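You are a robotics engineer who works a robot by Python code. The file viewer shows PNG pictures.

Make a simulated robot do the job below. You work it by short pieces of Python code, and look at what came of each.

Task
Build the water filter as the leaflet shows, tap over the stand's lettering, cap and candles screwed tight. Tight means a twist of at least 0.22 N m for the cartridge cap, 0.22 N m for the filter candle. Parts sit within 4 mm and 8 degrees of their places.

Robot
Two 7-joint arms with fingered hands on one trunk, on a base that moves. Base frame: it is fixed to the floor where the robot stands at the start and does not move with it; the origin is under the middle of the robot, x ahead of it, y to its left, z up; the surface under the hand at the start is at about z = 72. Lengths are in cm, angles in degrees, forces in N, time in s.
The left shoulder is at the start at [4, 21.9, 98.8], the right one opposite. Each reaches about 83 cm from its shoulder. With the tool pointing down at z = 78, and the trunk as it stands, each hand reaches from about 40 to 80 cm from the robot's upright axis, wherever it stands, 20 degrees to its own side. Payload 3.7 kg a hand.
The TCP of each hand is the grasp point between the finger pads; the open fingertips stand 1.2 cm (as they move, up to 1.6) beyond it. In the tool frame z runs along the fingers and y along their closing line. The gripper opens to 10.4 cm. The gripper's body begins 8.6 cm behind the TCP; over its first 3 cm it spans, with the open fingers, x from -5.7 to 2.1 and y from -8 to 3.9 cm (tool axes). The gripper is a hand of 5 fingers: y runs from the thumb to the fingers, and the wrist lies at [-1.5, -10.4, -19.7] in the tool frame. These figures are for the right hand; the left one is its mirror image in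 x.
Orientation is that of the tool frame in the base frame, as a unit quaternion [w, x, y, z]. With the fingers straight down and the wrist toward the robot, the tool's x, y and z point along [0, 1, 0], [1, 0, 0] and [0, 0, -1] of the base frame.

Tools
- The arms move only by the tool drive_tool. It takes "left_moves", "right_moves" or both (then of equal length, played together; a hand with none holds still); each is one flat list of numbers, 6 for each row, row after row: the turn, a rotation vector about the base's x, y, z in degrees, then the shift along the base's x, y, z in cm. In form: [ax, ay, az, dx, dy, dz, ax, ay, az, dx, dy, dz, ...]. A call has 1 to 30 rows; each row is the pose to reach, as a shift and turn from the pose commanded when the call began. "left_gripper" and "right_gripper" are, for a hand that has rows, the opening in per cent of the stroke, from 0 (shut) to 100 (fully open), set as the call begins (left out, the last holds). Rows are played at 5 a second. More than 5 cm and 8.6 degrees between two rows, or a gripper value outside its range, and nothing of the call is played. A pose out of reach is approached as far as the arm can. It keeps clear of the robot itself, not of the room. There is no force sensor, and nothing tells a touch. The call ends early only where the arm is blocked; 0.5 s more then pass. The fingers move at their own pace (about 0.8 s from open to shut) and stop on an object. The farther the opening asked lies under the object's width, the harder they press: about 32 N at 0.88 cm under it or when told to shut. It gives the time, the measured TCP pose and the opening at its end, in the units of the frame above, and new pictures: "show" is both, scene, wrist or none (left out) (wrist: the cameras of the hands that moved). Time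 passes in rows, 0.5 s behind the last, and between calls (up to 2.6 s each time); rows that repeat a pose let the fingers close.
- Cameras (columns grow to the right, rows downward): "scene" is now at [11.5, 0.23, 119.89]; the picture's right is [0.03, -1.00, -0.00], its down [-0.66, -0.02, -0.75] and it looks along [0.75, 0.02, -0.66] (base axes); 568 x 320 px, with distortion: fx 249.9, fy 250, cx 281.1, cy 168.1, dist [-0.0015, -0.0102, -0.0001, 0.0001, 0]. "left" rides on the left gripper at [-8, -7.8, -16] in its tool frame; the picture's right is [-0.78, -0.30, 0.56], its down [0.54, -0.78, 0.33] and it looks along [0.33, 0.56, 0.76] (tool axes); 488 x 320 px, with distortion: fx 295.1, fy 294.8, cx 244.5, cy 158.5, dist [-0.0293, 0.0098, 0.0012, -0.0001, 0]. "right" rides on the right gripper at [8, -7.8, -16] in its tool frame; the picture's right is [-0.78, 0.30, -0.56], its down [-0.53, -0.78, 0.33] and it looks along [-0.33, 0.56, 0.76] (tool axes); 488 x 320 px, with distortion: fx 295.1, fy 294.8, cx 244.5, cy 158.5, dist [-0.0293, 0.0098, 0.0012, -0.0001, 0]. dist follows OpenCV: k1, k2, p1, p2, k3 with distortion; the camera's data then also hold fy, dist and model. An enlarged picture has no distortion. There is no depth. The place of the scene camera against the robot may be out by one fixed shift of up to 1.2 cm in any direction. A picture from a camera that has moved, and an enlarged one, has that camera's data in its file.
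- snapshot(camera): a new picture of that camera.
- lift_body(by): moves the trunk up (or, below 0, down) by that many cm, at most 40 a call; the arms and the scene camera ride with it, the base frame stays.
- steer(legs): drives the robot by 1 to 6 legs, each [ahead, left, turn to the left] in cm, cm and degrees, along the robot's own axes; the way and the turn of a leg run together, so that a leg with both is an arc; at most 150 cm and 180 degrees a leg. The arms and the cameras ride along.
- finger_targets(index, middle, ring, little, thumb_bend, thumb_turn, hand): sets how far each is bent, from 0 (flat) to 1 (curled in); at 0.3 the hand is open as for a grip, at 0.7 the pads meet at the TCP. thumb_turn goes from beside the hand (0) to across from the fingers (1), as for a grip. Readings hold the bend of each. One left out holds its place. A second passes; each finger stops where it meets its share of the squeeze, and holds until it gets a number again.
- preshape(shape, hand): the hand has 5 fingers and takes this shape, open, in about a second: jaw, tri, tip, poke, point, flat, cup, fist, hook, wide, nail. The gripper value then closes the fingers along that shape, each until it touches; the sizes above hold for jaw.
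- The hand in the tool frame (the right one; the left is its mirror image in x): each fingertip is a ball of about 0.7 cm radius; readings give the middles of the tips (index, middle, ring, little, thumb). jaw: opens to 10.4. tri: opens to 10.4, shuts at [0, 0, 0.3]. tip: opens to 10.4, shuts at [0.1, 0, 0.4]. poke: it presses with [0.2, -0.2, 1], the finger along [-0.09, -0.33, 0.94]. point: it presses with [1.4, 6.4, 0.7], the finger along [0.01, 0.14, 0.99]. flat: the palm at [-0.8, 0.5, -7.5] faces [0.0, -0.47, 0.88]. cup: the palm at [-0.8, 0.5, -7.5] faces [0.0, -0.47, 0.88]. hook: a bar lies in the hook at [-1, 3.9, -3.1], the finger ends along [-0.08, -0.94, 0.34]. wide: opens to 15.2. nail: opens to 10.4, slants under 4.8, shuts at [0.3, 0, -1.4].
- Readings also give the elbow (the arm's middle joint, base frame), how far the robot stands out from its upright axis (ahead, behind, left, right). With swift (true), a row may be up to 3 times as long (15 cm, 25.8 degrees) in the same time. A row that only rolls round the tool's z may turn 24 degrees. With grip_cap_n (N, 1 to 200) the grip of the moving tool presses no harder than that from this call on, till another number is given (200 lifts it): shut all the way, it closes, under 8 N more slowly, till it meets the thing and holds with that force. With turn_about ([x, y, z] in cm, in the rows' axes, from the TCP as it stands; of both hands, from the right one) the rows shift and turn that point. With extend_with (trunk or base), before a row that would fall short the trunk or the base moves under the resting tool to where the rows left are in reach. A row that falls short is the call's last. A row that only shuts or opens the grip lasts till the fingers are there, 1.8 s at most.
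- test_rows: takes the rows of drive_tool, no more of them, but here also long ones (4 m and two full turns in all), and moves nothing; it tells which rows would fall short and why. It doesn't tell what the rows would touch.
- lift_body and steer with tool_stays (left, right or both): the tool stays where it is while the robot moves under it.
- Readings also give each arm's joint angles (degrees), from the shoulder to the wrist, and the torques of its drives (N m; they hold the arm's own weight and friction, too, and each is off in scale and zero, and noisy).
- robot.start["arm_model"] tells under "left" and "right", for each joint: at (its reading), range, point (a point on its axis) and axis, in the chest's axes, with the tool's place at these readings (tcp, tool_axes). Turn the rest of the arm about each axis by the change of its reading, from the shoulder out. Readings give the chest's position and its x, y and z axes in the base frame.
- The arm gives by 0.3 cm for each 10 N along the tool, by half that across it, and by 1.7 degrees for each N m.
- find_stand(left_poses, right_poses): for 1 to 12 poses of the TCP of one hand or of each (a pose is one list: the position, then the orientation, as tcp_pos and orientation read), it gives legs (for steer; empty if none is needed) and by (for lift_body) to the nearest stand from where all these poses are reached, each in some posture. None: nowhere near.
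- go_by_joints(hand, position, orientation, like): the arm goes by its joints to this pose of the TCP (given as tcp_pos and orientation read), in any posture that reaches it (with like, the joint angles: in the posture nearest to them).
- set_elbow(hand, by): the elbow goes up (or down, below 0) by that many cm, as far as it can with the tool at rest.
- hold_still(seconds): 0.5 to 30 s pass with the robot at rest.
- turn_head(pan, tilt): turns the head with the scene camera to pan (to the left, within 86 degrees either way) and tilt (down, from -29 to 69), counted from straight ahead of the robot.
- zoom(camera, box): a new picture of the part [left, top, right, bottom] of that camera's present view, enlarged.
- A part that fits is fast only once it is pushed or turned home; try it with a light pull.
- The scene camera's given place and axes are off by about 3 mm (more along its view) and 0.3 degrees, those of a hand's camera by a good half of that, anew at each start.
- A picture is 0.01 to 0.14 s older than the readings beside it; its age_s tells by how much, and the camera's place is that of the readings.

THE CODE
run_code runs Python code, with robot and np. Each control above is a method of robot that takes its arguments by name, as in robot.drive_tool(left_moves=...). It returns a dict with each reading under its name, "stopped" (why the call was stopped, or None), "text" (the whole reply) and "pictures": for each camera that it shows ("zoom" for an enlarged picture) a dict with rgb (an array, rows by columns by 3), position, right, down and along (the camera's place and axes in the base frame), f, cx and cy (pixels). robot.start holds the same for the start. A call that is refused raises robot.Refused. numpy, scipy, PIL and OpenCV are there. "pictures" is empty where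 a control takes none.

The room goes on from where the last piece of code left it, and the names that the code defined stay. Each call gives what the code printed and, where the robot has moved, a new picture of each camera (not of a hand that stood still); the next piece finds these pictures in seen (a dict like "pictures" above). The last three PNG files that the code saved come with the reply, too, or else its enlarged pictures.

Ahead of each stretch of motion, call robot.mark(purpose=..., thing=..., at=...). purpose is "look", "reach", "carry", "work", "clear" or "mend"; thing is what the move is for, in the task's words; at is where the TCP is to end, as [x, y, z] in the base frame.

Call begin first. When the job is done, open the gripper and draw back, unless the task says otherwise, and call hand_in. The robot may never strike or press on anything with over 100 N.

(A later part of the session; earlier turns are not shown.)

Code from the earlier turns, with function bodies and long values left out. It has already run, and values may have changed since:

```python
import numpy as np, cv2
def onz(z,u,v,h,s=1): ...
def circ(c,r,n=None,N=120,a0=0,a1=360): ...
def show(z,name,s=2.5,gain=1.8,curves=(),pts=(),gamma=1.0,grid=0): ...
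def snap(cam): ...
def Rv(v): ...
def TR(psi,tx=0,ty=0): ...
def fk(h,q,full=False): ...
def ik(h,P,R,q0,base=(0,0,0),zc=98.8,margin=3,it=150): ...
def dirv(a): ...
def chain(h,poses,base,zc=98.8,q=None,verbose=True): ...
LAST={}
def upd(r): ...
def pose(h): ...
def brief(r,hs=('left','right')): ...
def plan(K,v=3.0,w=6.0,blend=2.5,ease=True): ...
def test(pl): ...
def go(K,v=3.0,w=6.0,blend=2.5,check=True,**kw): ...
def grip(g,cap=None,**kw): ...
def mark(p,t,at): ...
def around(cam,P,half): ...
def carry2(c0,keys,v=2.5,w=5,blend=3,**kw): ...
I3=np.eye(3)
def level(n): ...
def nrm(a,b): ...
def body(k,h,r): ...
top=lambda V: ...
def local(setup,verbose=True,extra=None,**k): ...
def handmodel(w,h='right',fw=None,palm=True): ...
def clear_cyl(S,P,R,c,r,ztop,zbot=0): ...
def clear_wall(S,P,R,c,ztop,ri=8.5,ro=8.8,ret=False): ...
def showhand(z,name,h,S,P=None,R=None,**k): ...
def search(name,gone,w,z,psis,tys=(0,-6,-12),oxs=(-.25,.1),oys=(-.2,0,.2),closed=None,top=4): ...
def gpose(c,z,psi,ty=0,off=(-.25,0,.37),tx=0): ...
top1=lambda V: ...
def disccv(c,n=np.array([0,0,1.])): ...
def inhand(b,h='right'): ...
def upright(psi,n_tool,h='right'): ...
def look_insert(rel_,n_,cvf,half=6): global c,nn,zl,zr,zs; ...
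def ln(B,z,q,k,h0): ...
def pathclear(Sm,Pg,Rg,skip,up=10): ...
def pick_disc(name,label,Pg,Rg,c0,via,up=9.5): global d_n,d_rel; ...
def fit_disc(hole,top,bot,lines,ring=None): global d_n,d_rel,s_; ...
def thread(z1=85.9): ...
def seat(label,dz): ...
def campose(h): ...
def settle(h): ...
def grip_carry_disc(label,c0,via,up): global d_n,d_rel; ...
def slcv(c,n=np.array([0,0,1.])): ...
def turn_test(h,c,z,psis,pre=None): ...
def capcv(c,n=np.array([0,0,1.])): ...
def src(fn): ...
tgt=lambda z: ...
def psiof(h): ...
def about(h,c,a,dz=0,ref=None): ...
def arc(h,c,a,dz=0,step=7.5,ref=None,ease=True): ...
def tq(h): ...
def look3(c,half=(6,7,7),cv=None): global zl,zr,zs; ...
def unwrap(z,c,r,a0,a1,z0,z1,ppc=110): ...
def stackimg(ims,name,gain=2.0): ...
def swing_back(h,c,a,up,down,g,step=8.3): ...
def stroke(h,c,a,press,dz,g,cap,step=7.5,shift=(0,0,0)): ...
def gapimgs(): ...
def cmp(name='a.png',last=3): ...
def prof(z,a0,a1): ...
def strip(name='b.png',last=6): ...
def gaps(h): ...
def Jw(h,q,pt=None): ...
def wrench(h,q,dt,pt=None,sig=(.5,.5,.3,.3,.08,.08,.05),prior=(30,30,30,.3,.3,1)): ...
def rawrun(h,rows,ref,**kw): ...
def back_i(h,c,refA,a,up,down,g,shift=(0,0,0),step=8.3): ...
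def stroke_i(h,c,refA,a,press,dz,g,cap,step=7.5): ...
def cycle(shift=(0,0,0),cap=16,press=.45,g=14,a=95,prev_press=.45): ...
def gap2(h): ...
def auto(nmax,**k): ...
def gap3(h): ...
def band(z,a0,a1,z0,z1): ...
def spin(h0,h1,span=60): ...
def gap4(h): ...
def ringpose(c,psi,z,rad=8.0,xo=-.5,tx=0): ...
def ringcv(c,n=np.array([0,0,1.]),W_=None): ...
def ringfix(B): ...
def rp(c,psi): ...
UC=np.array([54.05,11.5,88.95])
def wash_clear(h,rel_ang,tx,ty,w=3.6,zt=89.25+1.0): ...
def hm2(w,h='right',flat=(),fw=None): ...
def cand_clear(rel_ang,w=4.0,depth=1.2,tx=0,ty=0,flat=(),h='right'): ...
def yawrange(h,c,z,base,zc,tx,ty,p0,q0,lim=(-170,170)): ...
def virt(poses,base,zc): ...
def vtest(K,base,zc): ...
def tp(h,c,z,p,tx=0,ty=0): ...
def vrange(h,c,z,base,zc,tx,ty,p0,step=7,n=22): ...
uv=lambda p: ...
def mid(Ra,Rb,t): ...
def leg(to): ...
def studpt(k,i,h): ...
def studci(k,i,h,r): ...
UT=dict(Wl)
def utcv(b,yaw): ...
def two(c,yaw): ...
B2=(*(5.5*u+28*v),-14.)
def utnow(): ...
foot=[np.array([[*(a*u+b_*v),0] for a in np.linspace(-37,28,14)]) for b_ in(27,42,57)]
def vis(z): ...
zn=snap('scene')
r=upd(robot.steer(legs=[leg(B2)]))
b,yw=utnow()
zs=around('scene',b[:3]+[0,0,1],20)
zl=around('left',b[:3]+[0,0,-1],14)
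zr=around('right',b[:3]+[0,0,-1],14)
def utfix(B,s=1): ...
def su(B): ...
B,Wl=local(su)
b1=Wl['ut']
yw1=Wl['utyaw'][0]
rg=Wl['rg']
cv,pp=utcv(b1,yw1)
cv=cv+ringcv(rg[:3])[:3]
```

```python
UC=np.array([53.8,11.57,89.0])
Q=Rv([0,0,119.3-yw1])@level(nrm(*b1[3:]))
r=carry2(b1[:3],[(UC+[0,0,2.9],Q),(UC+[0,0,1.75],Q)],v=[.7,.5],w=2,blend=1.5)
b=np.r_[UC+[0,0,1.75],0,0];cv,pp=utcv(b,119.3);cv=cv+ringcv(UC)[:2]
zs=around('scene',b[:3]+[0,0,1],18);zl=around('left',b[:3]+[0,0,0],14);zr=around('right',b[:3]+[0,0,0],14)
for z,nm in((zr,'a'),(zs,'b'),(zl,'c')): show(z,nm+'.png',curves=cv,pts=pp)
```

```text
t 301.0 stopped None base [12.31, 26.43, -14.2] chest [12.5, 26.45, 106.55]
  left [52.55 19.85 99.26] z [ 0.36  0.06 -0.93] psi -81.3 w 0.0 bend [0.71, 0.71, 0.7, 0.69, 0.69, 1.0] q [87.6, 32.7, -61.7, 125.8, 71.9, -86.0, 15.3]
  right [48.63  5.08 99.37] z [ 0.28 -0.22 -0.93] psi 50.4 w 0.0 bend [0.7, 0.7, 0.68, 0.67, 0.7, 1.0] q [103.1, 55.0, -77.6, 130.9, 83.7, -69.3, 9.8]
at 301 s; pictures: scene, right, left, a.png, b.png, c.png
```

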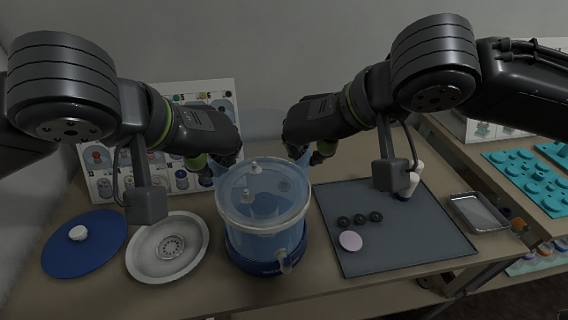

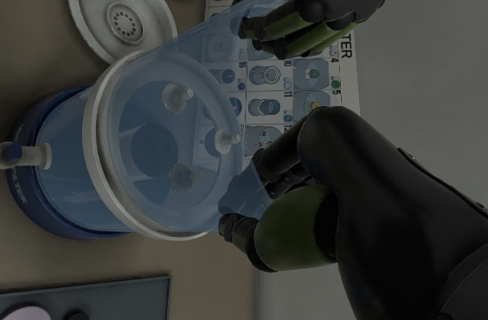

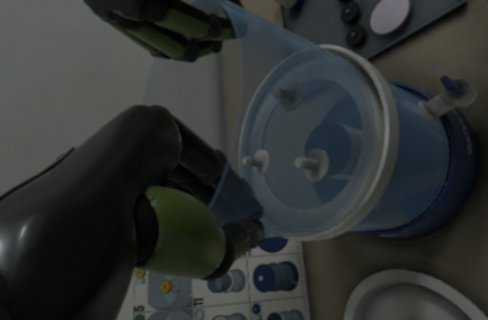

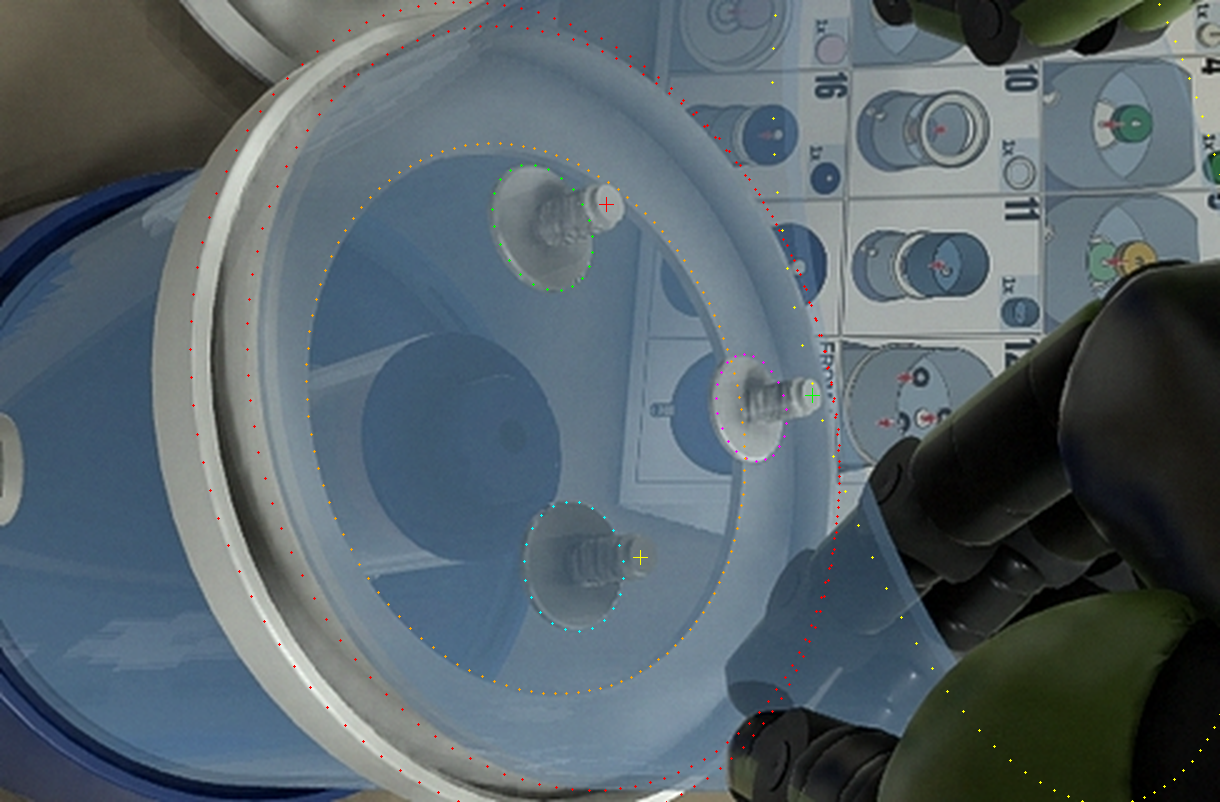

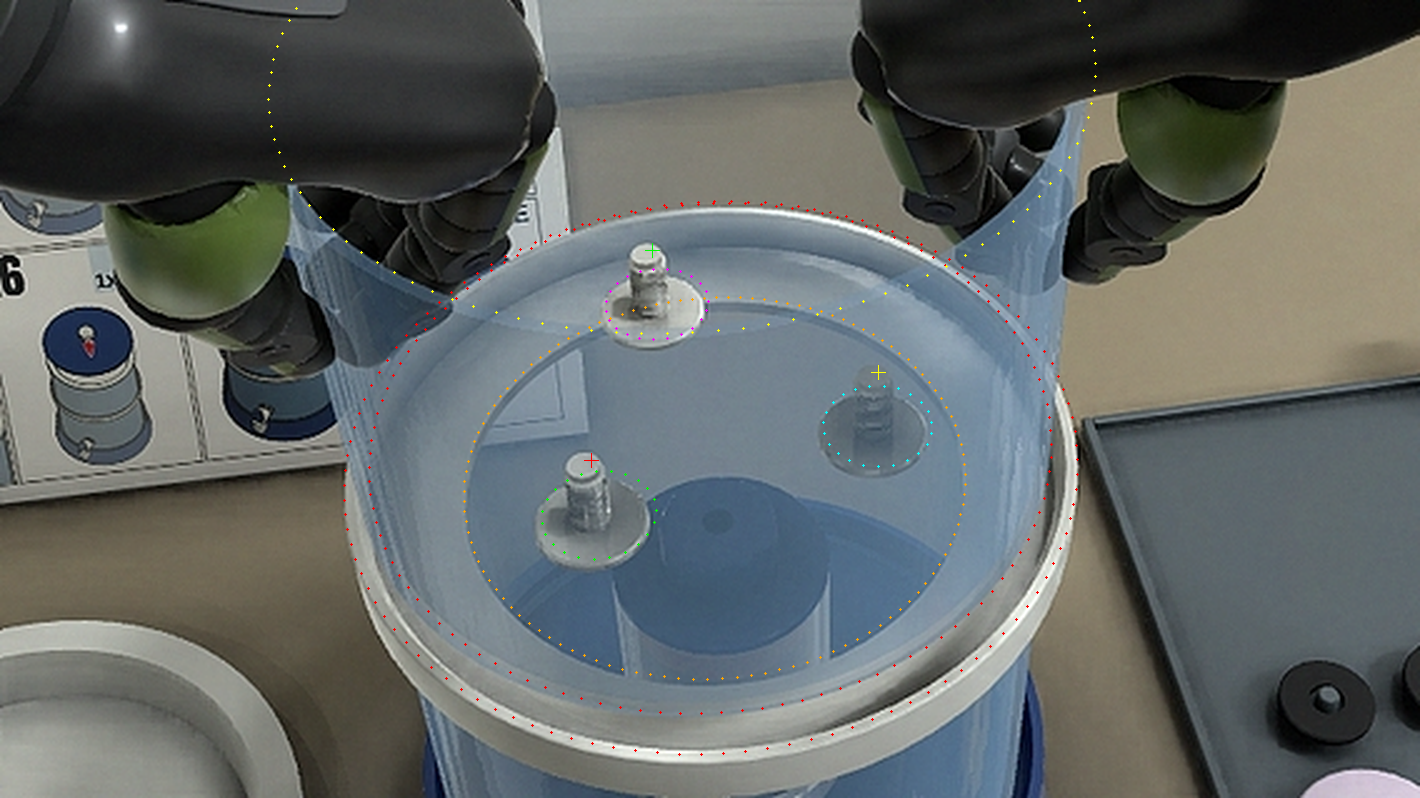

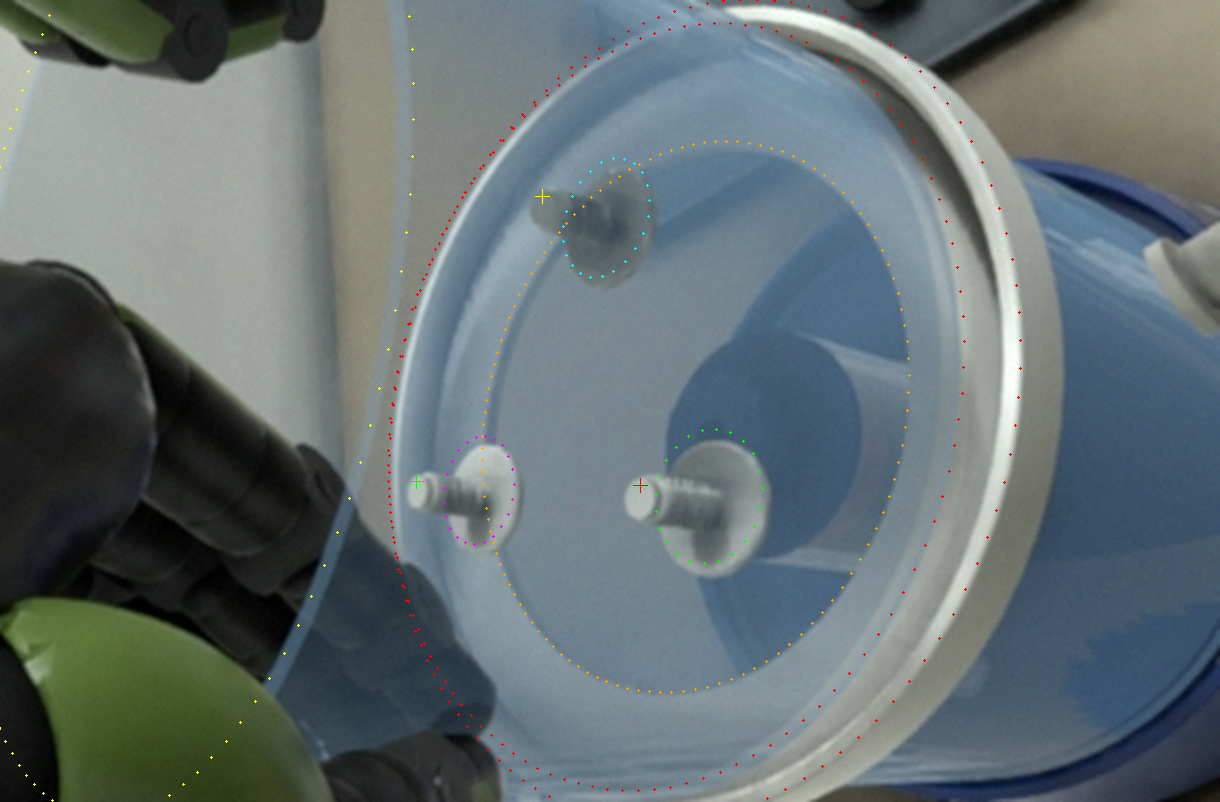

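```python
c_=UC+[0,0,1.7]
r=carry2(c_,[(c_+[0,-.12,-.5],I3),(c_+[0,-.12,-1.85],I3)],v=[.35,.45],w=2,blend=1.5)
print(tq('left'),tq('right'))
b=np.r_[UC,0,0];cv,pp=utcv(b,119.3);cv=cv+ringcv(UC)[:2]
zs=around('scene',b[:3]+[0,0,2],18);zl=around('left',b[:3]+[0,0,1],14);zr=around('right',b[:3]+[0,0,1],14)
for z,nm in((zr,'a'),(zs,'b'),(zl,'c')): show(z,nm+'.png',curves=cv,pts=pp)
```

```text
t 302.8 stopped None base [12.31, 26.43, -14.2] chest [12.44, 26.44, 106.62]
  left [52.34 19.81 97.66] z [ 0.37  0.05 -0.93] psi -81.5 w 0.0 bend [0.71, 0.71, 0.7, 0.69, 0.69, 1.0] q [85.6, 33.0, -63.1, 127.0, 69.1, -84.8, 15.6]
  right [48.66  4.96 97.8 ] z [ 0.29 -0.22 -0.93] psi 50.4 w 0.0 bend [0.7, 0.7, 0.68, 0.67, 0.7, 1.0] q [100.7, 55.8, -78.8, 132.2, 80.3, -67.7, 10.3]
[10.98, 2.8, 3.68, -1.81, -0.94, 0.17, 0.65] [8.89, -1.32, 4.17, -0.78, 0.17, -0.14, 0.33]
at 303 s; pictures: scene, right, left, a.png, b.png, c.png
```

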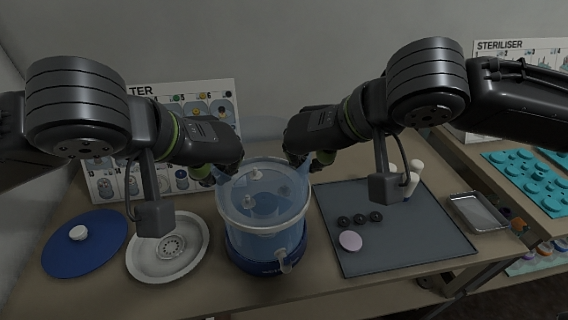

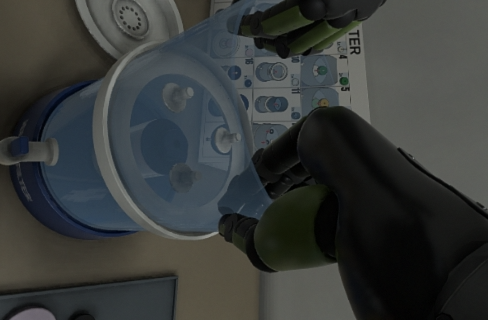

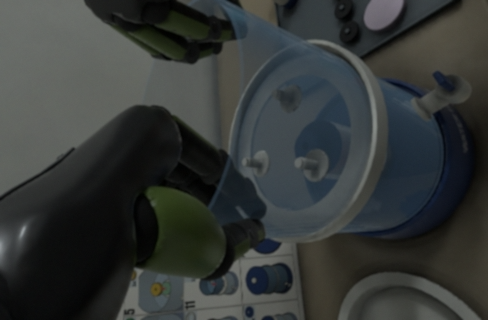

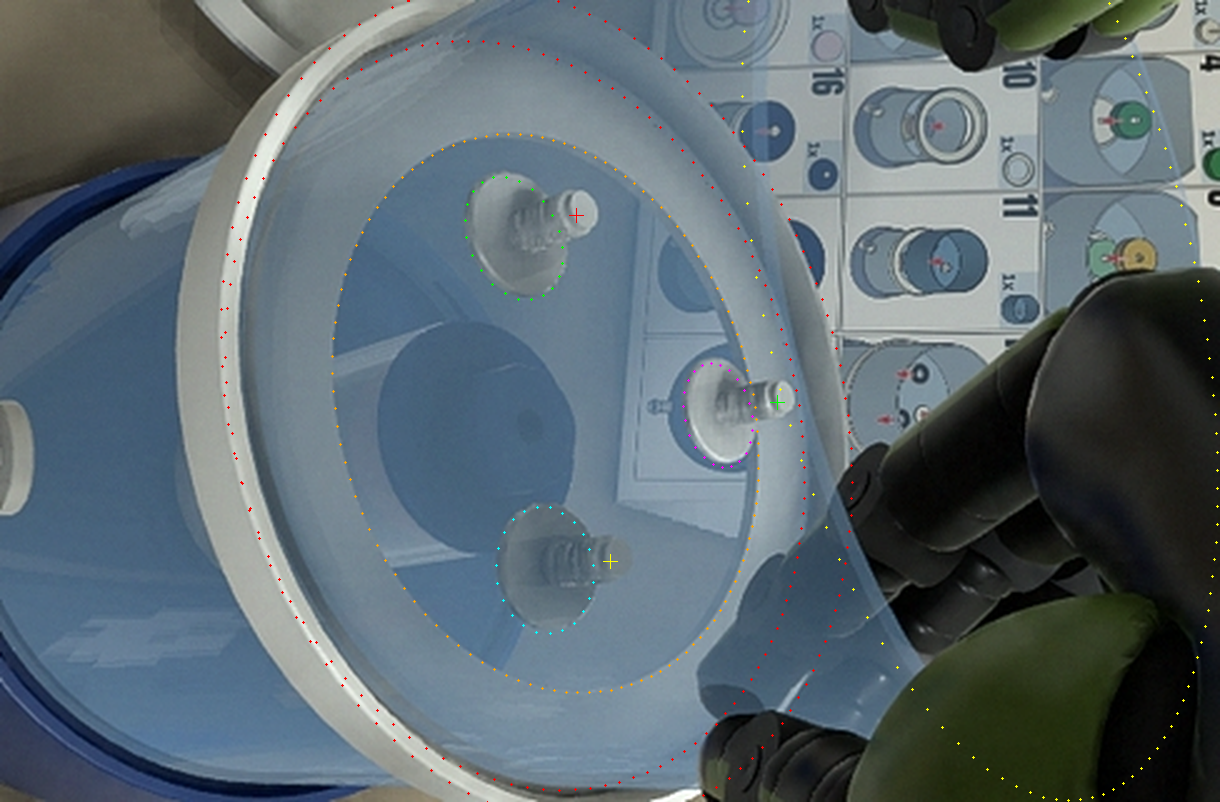

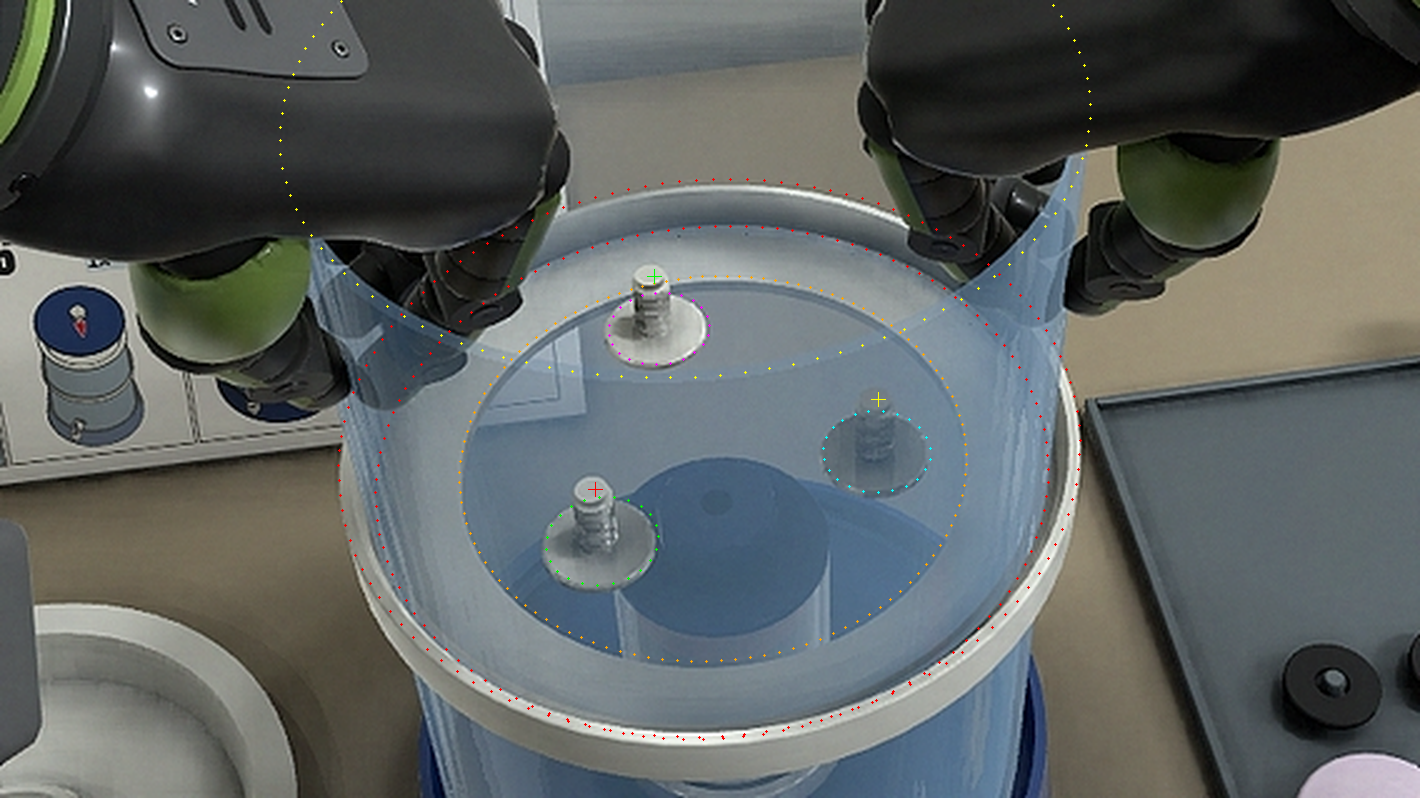

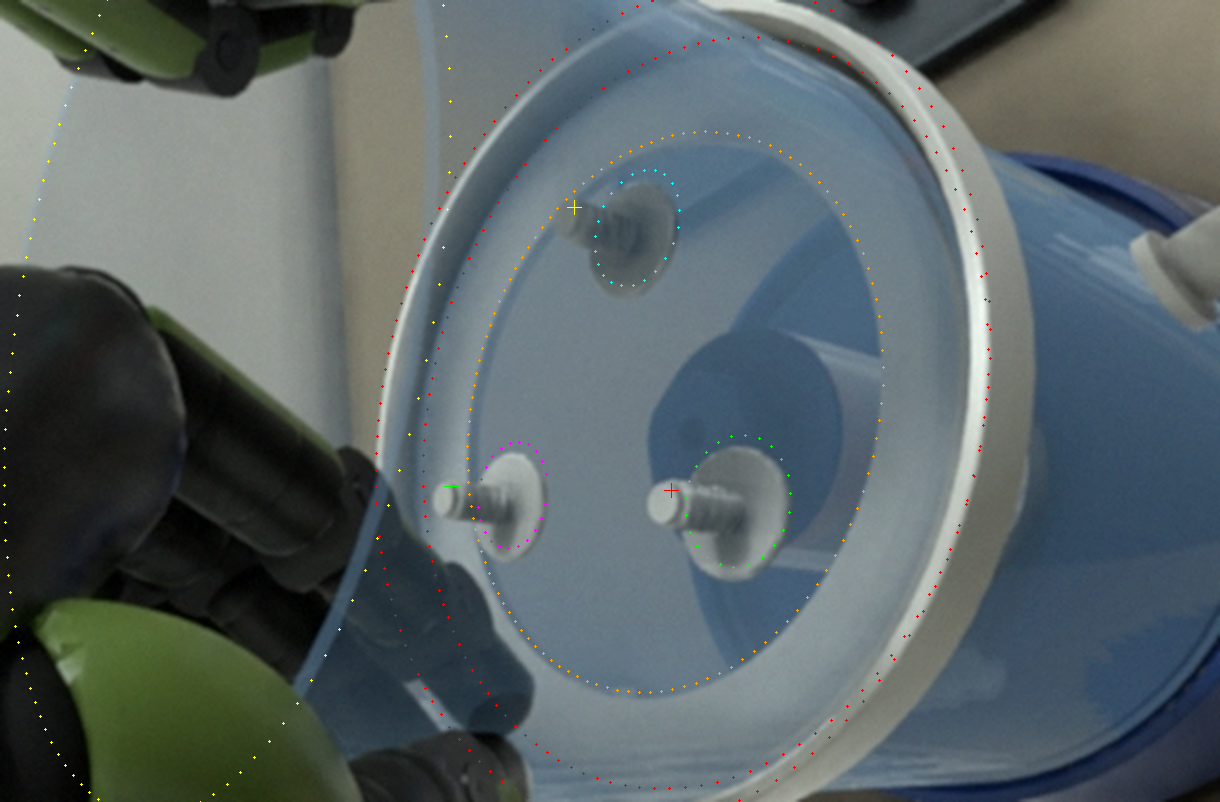

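```python
ZR=UC[2]+12.07;SA,SB,SCc=[UC+4.27*dirv(a) for a in(119.3,239.3,359.3)]
base=LAST['robot x, y, heading'];zc=LAST['chest position'][2]
CAMT={'left':(np.array([-8,-7.8,-16.]),np.array([[-.78,-.30,.56],[.54,-.78,.33],[.33,.56,.76]])),'right':(np.array([8,-7.8,-16.]),np.array([[-.78,.30,-.56],[-.53,-.78,.33],[-.33,.56,.76]]))}
def lookpose(h,T,R,px,dist):
    o,M=CAMT[h];d=np.array([(px[0]-244.5)/295,(px[1]-158.5)/295,1]);d/=np.linalg.norm(d)
    C=np.array(T)-dist*R@(M.T@d);return C-R@o,C
qL=np.array(LAST['left_joint angles']);qR=np.array(LAST['right_joint angles'])
for psi in(-110,-95,-80):
  for tx in(-10,-20,-30):
    R=TR(psi,tx,0);P,C=lookpose('left',UC+[0,0,3],R,(310,85),40)
    q,e=ik('left',P,R,qL,base,zc);el=Rv([0,0,base[2]])@fk('left',q,True)[2][3]+[base[0],base[1],zc]
    d=C-UC-[0,0,3];print(psi,tx,'tcp',np.round(P),'cam',np.round(C),'az %.0f el %.0f'%(np.degrees(np.arctan2(d[1],d[0])),np.degrees(np.arcsin(d[2]/40))),np.round(q),'%.2f'%e,'elbow',uv(el),'wrist',uv(P+R@[1.5,-10.4,-19.7]))
def wp(st,z,psi,tx,ty): return tp('right',st,z,psi,tx,ty)
w1,w2,w3=np.array([49.08,-7.55,73.55]),np.array([48.04,-11.85,73.55]),np.array([47.0,-16.13,73.55])
out=chain('right',[('up',np.array([46,2,106.]),TR(45)),('w1',*wp(w1,73.55,14,0,0)),('up',*wp(w1,105,14,0,0)),('A',*wp(SA,105,14,8,8)),('A in',*wp(SA,90.5,14,8,8)),('A',*wp(SA,105,14,8,8)),('w2',*wp(w2,73.55,60,0,0)),('up',*wp(w2,105,90,0,0)),('B',*wp(SB,105,130,8,8)),('B in',*wp(SB,90.5,130,8,8)),('B',*wp(SB,105,130,8,8)),('up',*wp(w3,105,60,0,0)),('w3',*wp(w3,73.55,0,0,0)),('up',*wp(w3,105,-40,0,0)),('C',*wp(SCc,105,-95,8,8)),('C in',*wp(SCc,90.5,-95,8,8)),('kC',*wp(SCc,97.5,-120,0,8)),('kC',*wp(SCc,97.5,-45,0,8)),('kA',*wp(SA,97.5,30,10,0)),('kA',*wp(SA,97.5,-100,10,0)),('kB',*wp(SB,97.5,10,10,0)),('kB',*wp(SB,97.5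,150,10,0))],base,zc,qR)
```

```text
-110 -10 tcp [ 68.  28. 103.] cam [ 64.  41. 117.] az 72 el 39 [ 87.  32. -53.  63. 114. -98. -56.] 0.00 elbow [ 37.2  66.1 106.6] wrist [ 61.6  57.3 120.6]
-110 -20 tcp [68. 30. 99.] cam [ 65.  45. 112.] az 71 el 29 [ 79.  37. -50.  63. 120. -94. -63.] 0.02 elbow [ 35.6  68.3 102.8] wrist [ 62.   61.8 114.3]
-110 -30 tcp [68. 31. 95.] cam [ 66.  47. 105.] az 71 el 19 [ 70.  39. -47.  61. 127. -92. -72.] 0.01 elbow [34.2 69.1 99.4] wrist [ 62.4  65.  107.2]
-95 -10 tcp [ 63.  31. 103.] cam [ 56.  43. 117.] az 87 el 39 [ 81.  48. -49.  90. 113. -87. -34.] 0.00 elbow [ 32.   72.9 104.4] wrist [ 52.6  59.4 120.6]
-95 -20 tcp [63. 33. 99.] cam [ 56.  46. 112.] az 86 el 29 [ 69.  55. -46.  93. 120. -77. -44.] 0.00 elbow [ 28.2  75.6 101.1] wrist [ 51.9  63.7 114.3]
-95 -30 tcp [63. 34. 95.] cam [ 56.  49. 105.] az 86 el 19 [ 57.  59. -43.  93. 129. -69. -58.] 0.00 elbow [25.  77.  98.4] wrist [ 51.4  67.  107.2]
-80 -10 tcp [ 57.  33. 103.] cam [ 48.  42. 117.] az 102 el 39 [ 77.  59. -45. 112. 107. -78. -11.] 0.01 elbow [ 26.9  77.  104.1] wrist [ 43.4  59.  120.6]
-80 -20 tcp [57. 35. 99.] cam [ 47.  46. 112.] az 101 el 29 [ 62.  71. -42. 118. 114. -60. -24.] 0.00 elbow [ 20.5  80.1 102.6] wrist [ 41.6  63.  114.3]
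-80 -30 tcp [57. 36. 95.] cam [ 46.  49. 105.] az 101 el 19 [ 47.  80. -41. 119. 129. -43. -47.] 0.00 elbow [ 15.4  81.6 103.2] wrist [ 40.2  66.  107.2]
right up [107.  58. -72. 115. 111. -78.   4.] err 0.00 worst 0.00 elbow [ 21. -25. 113.]
right w1 [ 71.  69. -94. 118.  52. -41.  35.] err 0.00 worst 0.00 elbow [ 16. -27. 102.]
right up [107.  65. -74. 113.  96. -82.  23.] err 0.00 worst 0.00 elbow [ 18. -26. 112.]
right A [111.  29. -78. 106.  95. -83.  56.] err 0.00 worst 0.00 elbow [ 33. -16. 117.]
right A in [ 97.  33. -88. 117.  76. -71.  63.] err 0.00 worst 0.00 elbow [ 34. -17. 110.]
right A [111.  30. -78. 106.  95. -83.  56.] err 0.00 worst 0.00 elbow [ 33. -16. 117.]
right w2 [ 66.  68. -84.  96. 112. -52. -61.] err 0.00 worst 0.02 elbow [ 16. -27. 101.]
right up [ 100.   55.  -70.   77.  128. -107.  -65.] err 0.00 worst 0.00 elbow [ 23. -24. 111.]
right B [ 106.   19.  -79.   70.  131. -114.  -75.] err 0.01 worst 0.02 elbow [ 37. -11. 116.]
right B in [  93.   24.  -85.   81.  121. -100.  -79.] err 0.00 worst 0.00 elbow [ 37. -14. 108.]
right B [ 106.   19.  -79.   70.  131. -114.  -75.] err 0.02 worst 0.02 elbow [ 37. -11. 116.]
right up [107.  67. -79.  85. 124. -93. -46.] err 0.00 worst 0.00 elbow [ 17. -27. 111.]
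right w3 [  77.   78. -102.  115.   51.  -38.   41.] err 0.00 worst 0.02 elbow [ 11. -27. 104.]
right up [ 112.   66.  -79.  115.   76. -104.   69.] err 0.00 worst 0.00 elbow [ 17. -26. 113.]
right C [ 123.    6.  -99.   77.  101. -114.  148.] err 0.01 worst 0.01 elbow [ 36.  -4. 124.]
right C in [ 110.    7. -106.   88.   93. -102.  160.] err 0.00 worst 0.00 elbow [ 39.  -5. 117.]
right kC [ 119.   -6. -115.   66.  114. -114.  168.] err 0.00 worst 0.00 elbow [ 39.   2. 121.]
right kC [ 125.   16. -110.  105.   84.  -83.  120.] err 0.00 worst 0.00 elbow [ 34.  -9. 124.]
right kA [118.  28. -99. 110.  98. -65.  39.] err 0.00 worst 0.00 elbow [ 32. -15. 120.]
right kA [ 130.    2. -115.   89.  123.  -98.  158.] err 0.00 worst 0.01 elbow [ 35.  -1. 127.]
right kB [ 123.   37. -105.  114.   95.  -68.   53.] err 0.02 worst 0.02 elbow [ 28. -18. 121.]
right kB [ 102.   23.  -85.   81.  127. -107.  -98.] err 0.00 worst 0.01 elbow [ 36. -13. 113.]
at 303 s; pictures: none, as the robot has not moved
```

```python
PAD=np.array([44.0,-5.9,73.7]);KK=[np.array([54.9,-24.9,81.4]),np.array([49.75,-27.75,81.4]),np.array([53.05,-32.6,81.4])]
OBS={'w1':(w1,1.6,73.7),'w2':(w2,1.6,73.7),'w3':(w3,1.6,73.7),'pad':(PAD,2.75,73.7),'k1':(KK[0],2,81.5),'k2':(KK[1],2,81.5),'k3':(KK[2],2,81.5),'stand':(UC,10.1,76.9),'tanks':(UC,9.45,ZR),'tap':(UC+[-13,0,0],1.6,84.5)}
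def oc(S,P,R,skip=()):
    d={k:clear_cyl(S,P,R,*o) for k,o in OBS.items() if k not in skip};k=min(d,key=d.get);return d[k],k
S=handmodel(4.1)
for nm,w,sk in(('w1',w1,('w1',)),('w2',w2,('w1','w2')),('w3',w3,('w1','w2','w3'))):
    print(nm,[(p,)+tuple((lambda t:(round(t[0],1),t[1]))(oc(S,*tp('right',w,73.55,p),sk))) for p in range(-50,91,10)])
Rp=TR(-100,-24,0);Pp,Cp=lookpose('left',UC+[0,0,3],Rp,(315,70),42);print(Pp,Cp)
P,R=pose('right');Pl,Rl=pose('left');Ph,Rh=tp('right',w1,77.5,45)
K={'right':[(P+[0,0,6.3],R),(np.array([47,-6,102.]),mid(R,Rh,.5)),(np.array([48.3,-8,92.]),Rh),(Ph,Rh)],
   'left':[(Pl+[0,0,6.3],Rl),(np.array([57,28,103.5]),mid(Rl,Rp,.35)),(np.array([62,33,100]),mid(Rl,Rp,.75)),(Pp,Rp)]}
pl=plan(K,v=[1.8,3.5,3.8,3.2],w=6,blend=2.5);print(test(pl)[:100],len(pl['left']))
print([round(min(clear_wall(handmodel(4.9),p,q,UC,ZR),9),1) for p,q in pl['right']])
print([round(min(clear_wall(handmodel(4.9,'left'),p,q,UC,ZR),9),1) for p,q in pl['left']])
```

```text
w1 [(-50, -3.8, 'tanks'), (-40, -2.6, 'tanks'), (-30, -0.9, 'tanks'), (-20, -1.0, 'pad'), (-10, -1.0, 'pad'), (0, -1.0, 'pad'), (10, -0.7, 'pad'), (20, -0.3, 'pad'), (30, 0.2, 'pad'), (40, 0.5, 'w2'), (50, 0.0, 'w2'), (60, -0.4, 'w2'), (70, -0.7, 'w2'), (80, -0.9, 'w2'), (90, -0.8, 'w2')]
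w2 [(-50, -0.6, 'w3'), (-40, -0.5, 'w3'), (-30, 0.0, 'w3'), (-20, 0.6, 'w3'), (-10, 1.3, 'w3'), (0, 1.9, 'w3'), (10, 1.9, 'w3'), (20, 1.5, 'w3'), (30, 1.0, 'w3'), (40, 0.5, 'w3'), (50, 0.0, 'w3'), (60, -0.4, 'w3'), (70, -0.7, 'w3'), (80, -0.9, 'w3'), (90, -0.8, 'w3')]
w3 [(-50, 3.9, 'k2'), (-40, 3.5, 'k2'), (-30, 3.3, 'k2'), (-20, 3.5, 'k2'), (-10, 3.3, 'k1'), (0, 3.2, 'k1'), (10, 3.4, 'k1'), (20, 3.8, 'k1'), (30, 4.2, 'k1'), (40, 4.5, 'k1'), (50, 4.8, 'pad'), (60, 4.2, 'pad'), (70, 3.8, 'pad'), (80, 3.5, 'pad'), (90, 3.3, 'pad')]
[66.72 34.6  97.51] [ 61.21  49.41 108.95]
every row is in reach
left fingertips at the last pose, as now bent (base frame): [[66.2, 34.3, 97.2 17
[1.3, 1.5, 1.9, 2.2, 2.1, 1.0, 2.2, 3.7, 5.1, 5.8, 6.3, 6.4, 6.3, 6.2, 6.0, 5.9, 5.9]
[1.6, 1.7, 1.9, 2.1, 2.3, 1.7, 1.9, 3.5, 5.2, 7.1, 8.8, 9, 9, 9, 9, 9, 9]
at 303 s; pictures: scene
```

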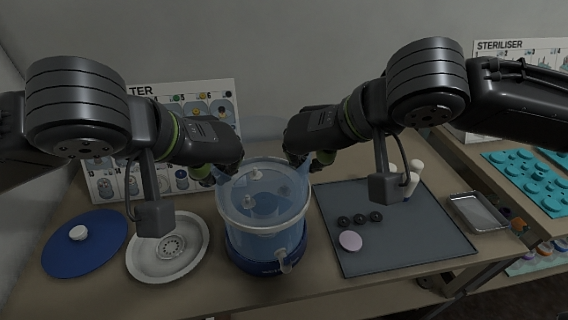

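```python
mark('clear','upper tank',P+[0,0,7])
r=grip({'left':42,'right':42})
P,R=pose('right');Pl,Rl=pose('left');Ph,Rh=tp('right',w1,76.8,38)
K={'right':[(P+[0,0,7.3],R),(np.array([47,-6,103.]),mid(R,Rh,.5)),(np.array([48.3,-8,92.]),Rh),(Ph,Rh)],
   'left':[(Pl+[0,0,7.3],Rl),(np.array([57,28,104.5]),mid(Rl,Rp,.35)),(np.array([62.5,33,100.5]),mid(Rl,Rp,.75)),(Pp,Rp)]}
mark('reach','washer',tp('right',w1,73.55,38)[0])
r=go(K,v=[1.8,3.5,3.8,3.2],w=6,blend=2.5);print(LAST['stands out'])
zr=around('right',w1+[0,-2,0],8);zs=around('scene',w2,10)
cv=[circ(w+[0,0,.15],1.6) for w in(w1,w2,w3)]+[circ(PAD,2.75)]
show(zr,'a.png',curves=cv,gain=2.5);show(zs,'b.png',curves=cv,gain=2.5)
zl=around('left',UC+[0,0,2],12);cv,pp=utcv(np.r_[UC,0,0],119.3);show(zl,'c.png',curves=cv,pts=pp)
```

```text
t 304.1 stopped None base [12.31, 26.43, -14.2] chest [12.44, 26.47, 106.59]
  left [52.49 19.85 97.52] z [ 0.37  0.06 -0.93] psi -81.0 w 4.33 bend [0.53, 0.53, 0.53, 0.53, 0.54, 1.0] q [85.5, 33.1, -63.3, 127.2, 68.7, -85.0, 16.1]
  right [48.58  4.86 97.36] z [ 0.29 -0.22 -0.93] psi 50.4 w 4.28 bend [0.53, 0.53, 0.53, 0.53, 0.54, 1.0] q [100.4, 56.0, -78.9, 132.7, 79.8, -67.6, 10.6]
!! t: 307.0
left_tcp_pos: [60.27, 31.32, 101.82]
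left_orientation: [0.12, 0.991, -0.016, 0.063]
left_gripper_width: 4.4
left_shape: jaw
left_bend: [0.53, 0.53, 0.53, 0.53, 0.53, 1.0]
left_fingertips: [[-0.61, 2.89, 0.39], [1.12, 2.93, 0.34], [2.7, 2.93, -0.01], [4.2, 3.23, -1.19], [0.0, -2.97, 0.32]]
left_joint angles: [71.2, 53.2, -40.5, 105.6, 106.5, -77.9, -29.5]
left_joint torques: [11.24, 4.38, 3.92, 0.8, 0.26, 1.14, 0.13]
left_elbow: [46.64, 66.02, 101.9]
right_tcp_pos: [47.91, -7.26, 96.36]
right_orientation: [0.032, 0.419, 0.907, -0.009]
right_gripper_width: 4.31
right_shape: jaw
right_be
t 307.0 stopped stopped in row 13 (left hand): the arm was blocked; the commanded pose is now the measured one base [12.31, 26.43, -14.2] chest [12.46, 26.61, 106.68]
  right [47.91 -7.26 96.36] z [ 0.05 -0.04 -1.  ] psi 40.4 w 4.31 bend [0.53, 0.53, 0.53, 0.53, 0.53, 1.0] q [92.4, 72.5, -74.1, 116.7, 101.6, -68.2, -10.2]
  left [ 60.27  31.32 101.82] z [ 0.12 -0.24 -0.96] psi -92.8 w 4.4 bend [0.53, 0.53, 0.53, 0.53, 0.53, 1.0] q [71.2, 53.2, -40.5, 105.6, 106.5, -77.9, -29.5]
[50.8, 39.7, 54.4, 58.6]
at 307 s; pictures: scene, right, left, a.png, b.png, c.png
```

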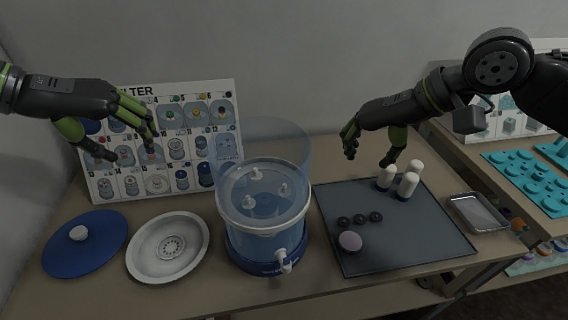

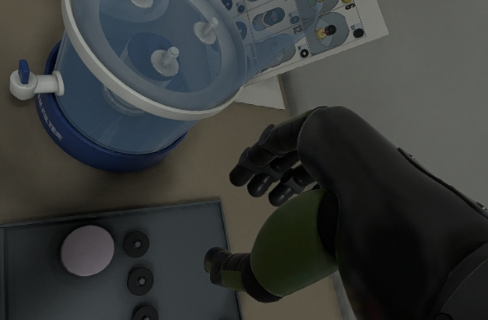

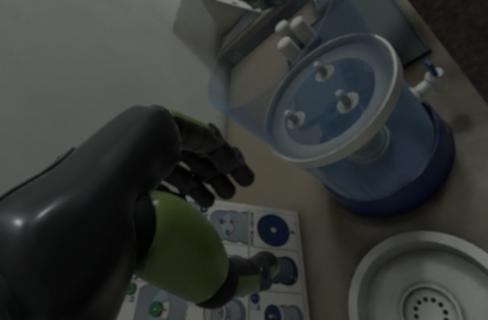

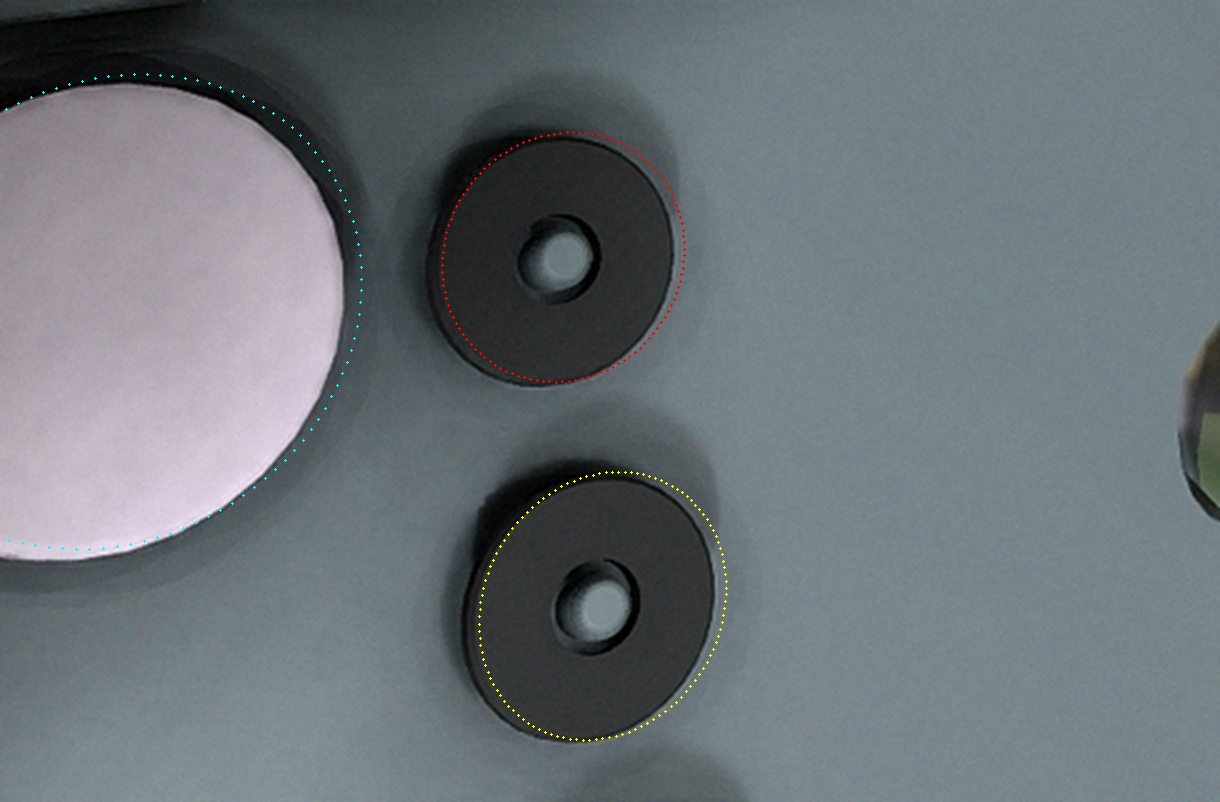

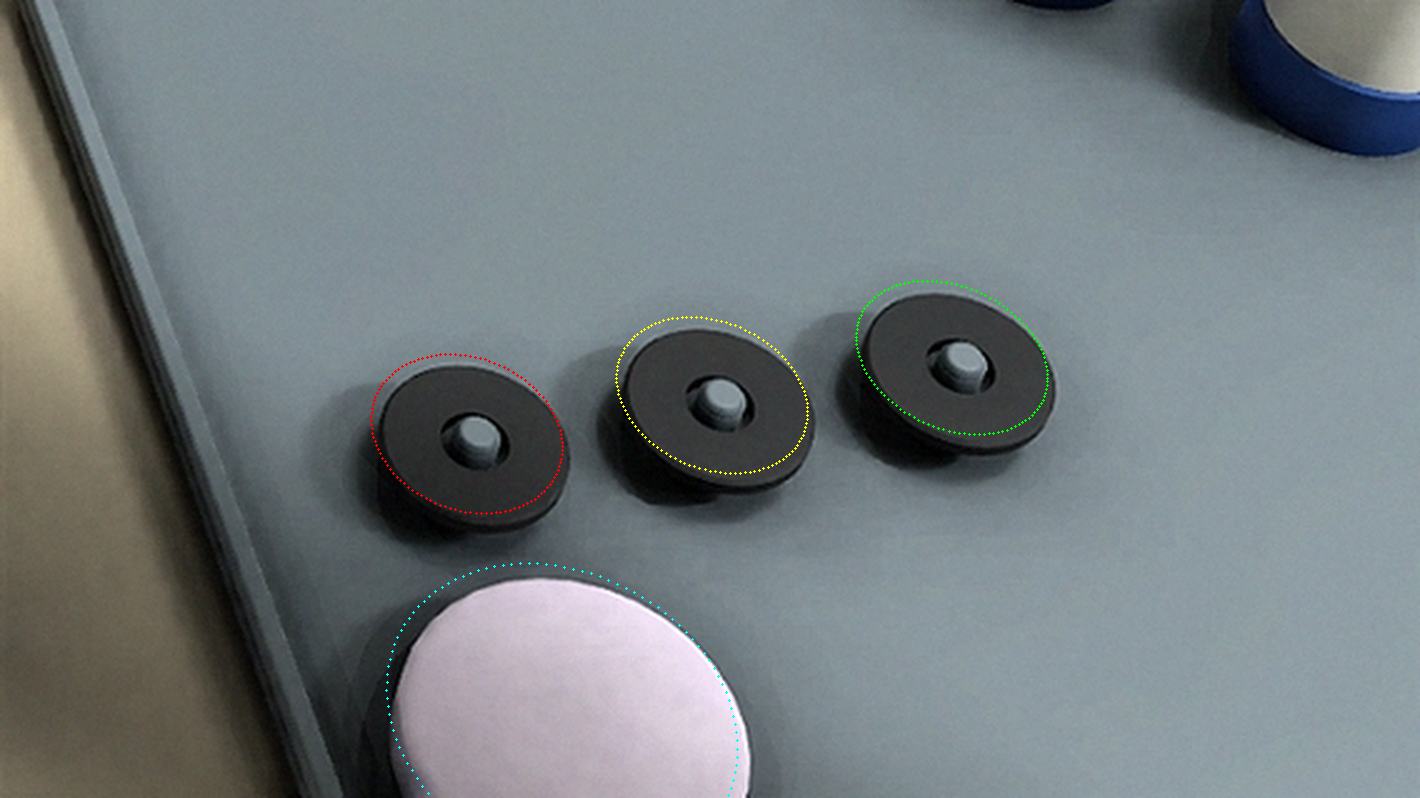

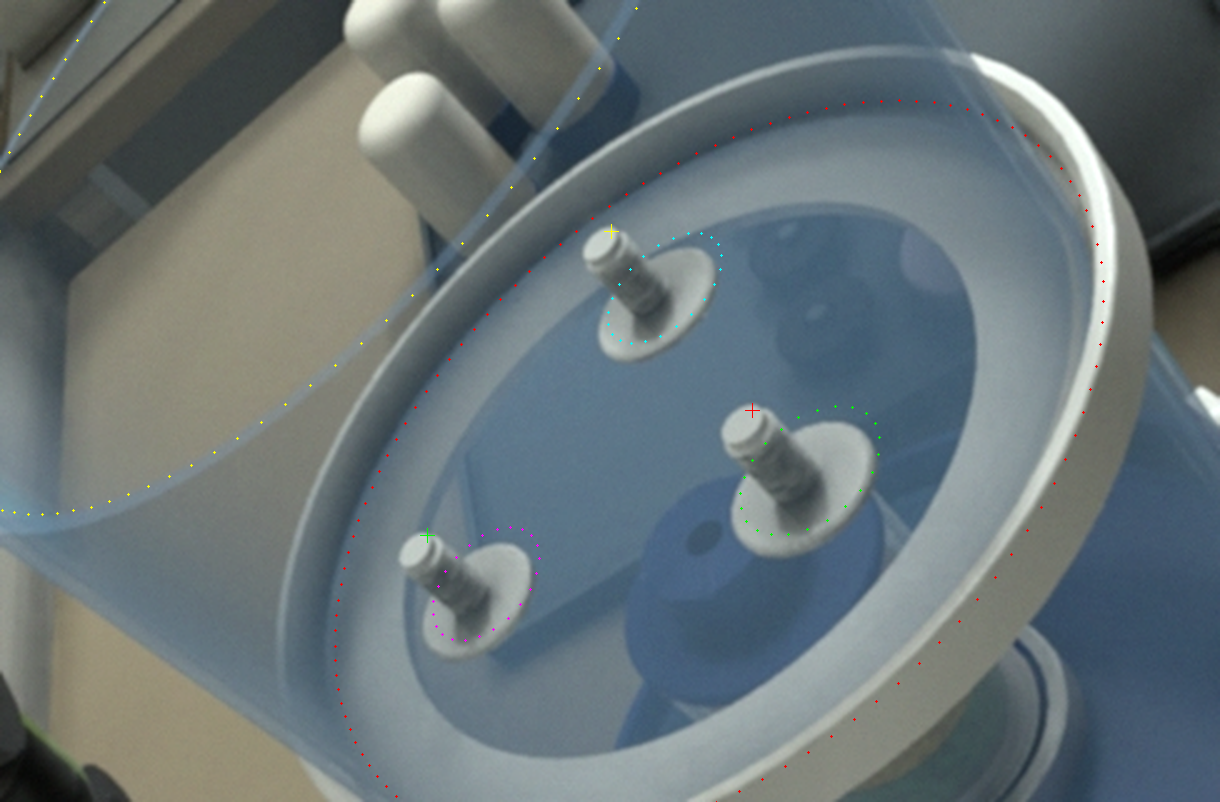

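```python
print(r['text'])
for q in((70,522),(310,457),(400,432),(515,404),(100,541)):
    print(q,uv(onz(zn,*q,0,2.5)),uv(onz(zn,*q,8,2.5)))
zc_=snap('scene');show(zc_,'a.png',gain=2)
pl=plan(K,v=[1.8,3.5,3.8,3.2],w=6,blend=2.5)
print(uv(np.array(LAST['left_elbow'])))
for P_,R_ in K['left']:
    q,e=ik('left',P_,R_,np.array(LAST['left_joint angles']),base,zc);el=Rv([0,0,base[2]])@fk('left',q,True)[2][3]+[base[0],base[1],zc];print(uv(el))
```

```text
t: 307.0
left_tcp_pos: [60.27, 31.32, 101.82]
left_orientation: [0.12, 0.991, -0.016, 0.063]
left_gripper_width: 4.4
left_shape: jaw
left_bend: [0.53, 0.53, 0.53, 0.53, 0.53, 1.0]
left_fingertips: [[-0.61, 2.89, 0.39], [1.12, 2.93, 0.34], [2.7, 2.93, -0.01], [4.2, 3.23, -1.19], [0.0, -2.97, 0.32]]
left_joint angles: [71.2, 53.2, -40.5, 105.6, 106.5, -77.9, -29.5]
left_joint torques: [11.24, 4.38, 3.92, 0.8, 0.26, 1.14, 0.13]
left_elbow: [46.64, 66.02, 101.9]
right_tcp_pos: [47.91, -7.26, 96.36]
right_orientation: [0.032, 0.419, 0.907, -0.009]
right_gripper_width: 4.31
right_shape: jaw
right_bend: [0.53, 0.53, 0.53, 0.53, 0.53, 1.0]
right_fingertips: [[0.64, 2.89, 0.35], [-1.1, 2.95, 0.35], [-2.69, 2.88, 0.1], [-4.15, 3.23, -1.21], [0.02, -3.02, 0.3]]
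right_joint angles: [92.4, 72.5, -74.1, 116.7, 101.6, -68.2, -10.2]
right_joint torques: [8.89, -1.2, 6.27, -1.08, 0.06, 0.83, -0.05]
right_elbow: [14.79, -26.95, 107.84]
left joints allow a turn about the tool's z of: [150.0, -220.0]
right joints allow a turn about the tool's z of: [180.0, -170.0]
trunk travel left (down, up): [-30.4, 16.7]
robot x, y, heading: [12.31, 26.43, -14.2]
stands out: [50.8, 39.7, 54.4, 58.6]
chest position: [12.46, 26.61, 106.68]
chest axes: [[0.9703, -0.2419, -0.0009], [0.2419, 0.9703, 0.0003], [0.0008, -0.0005, 1.0]]
head pan, tilt: [-10.0, 44.0]
stopped in row 13 (left hand): the arm was blocked; the commanded pose is now the measured one
(70, 522) [-102.6   88.8    0. ] [-95.3  82.9   8. ]
(310, 457) [-52.4  89.4   0. ] [-48.3  83.4   8. ]
(400, 432) [-32.4  89.9   0. ] [-29.6  83.9   8. ]
(515, 404) [-5.5 89.4  0. ] [-4.5 83.5  8. ]
(100, 541) [-95.4  81.9   0. ] [-88.6  76.4   8. ]
[ 29.3  75.3 101.9]
[ 37.5  65.1 109.9]
[ 31.4  73.5 104.7]
[ 28.6  75.1 100.4]
[30.4 73.1 98.9]
at 307 s; pictures: a.png
```

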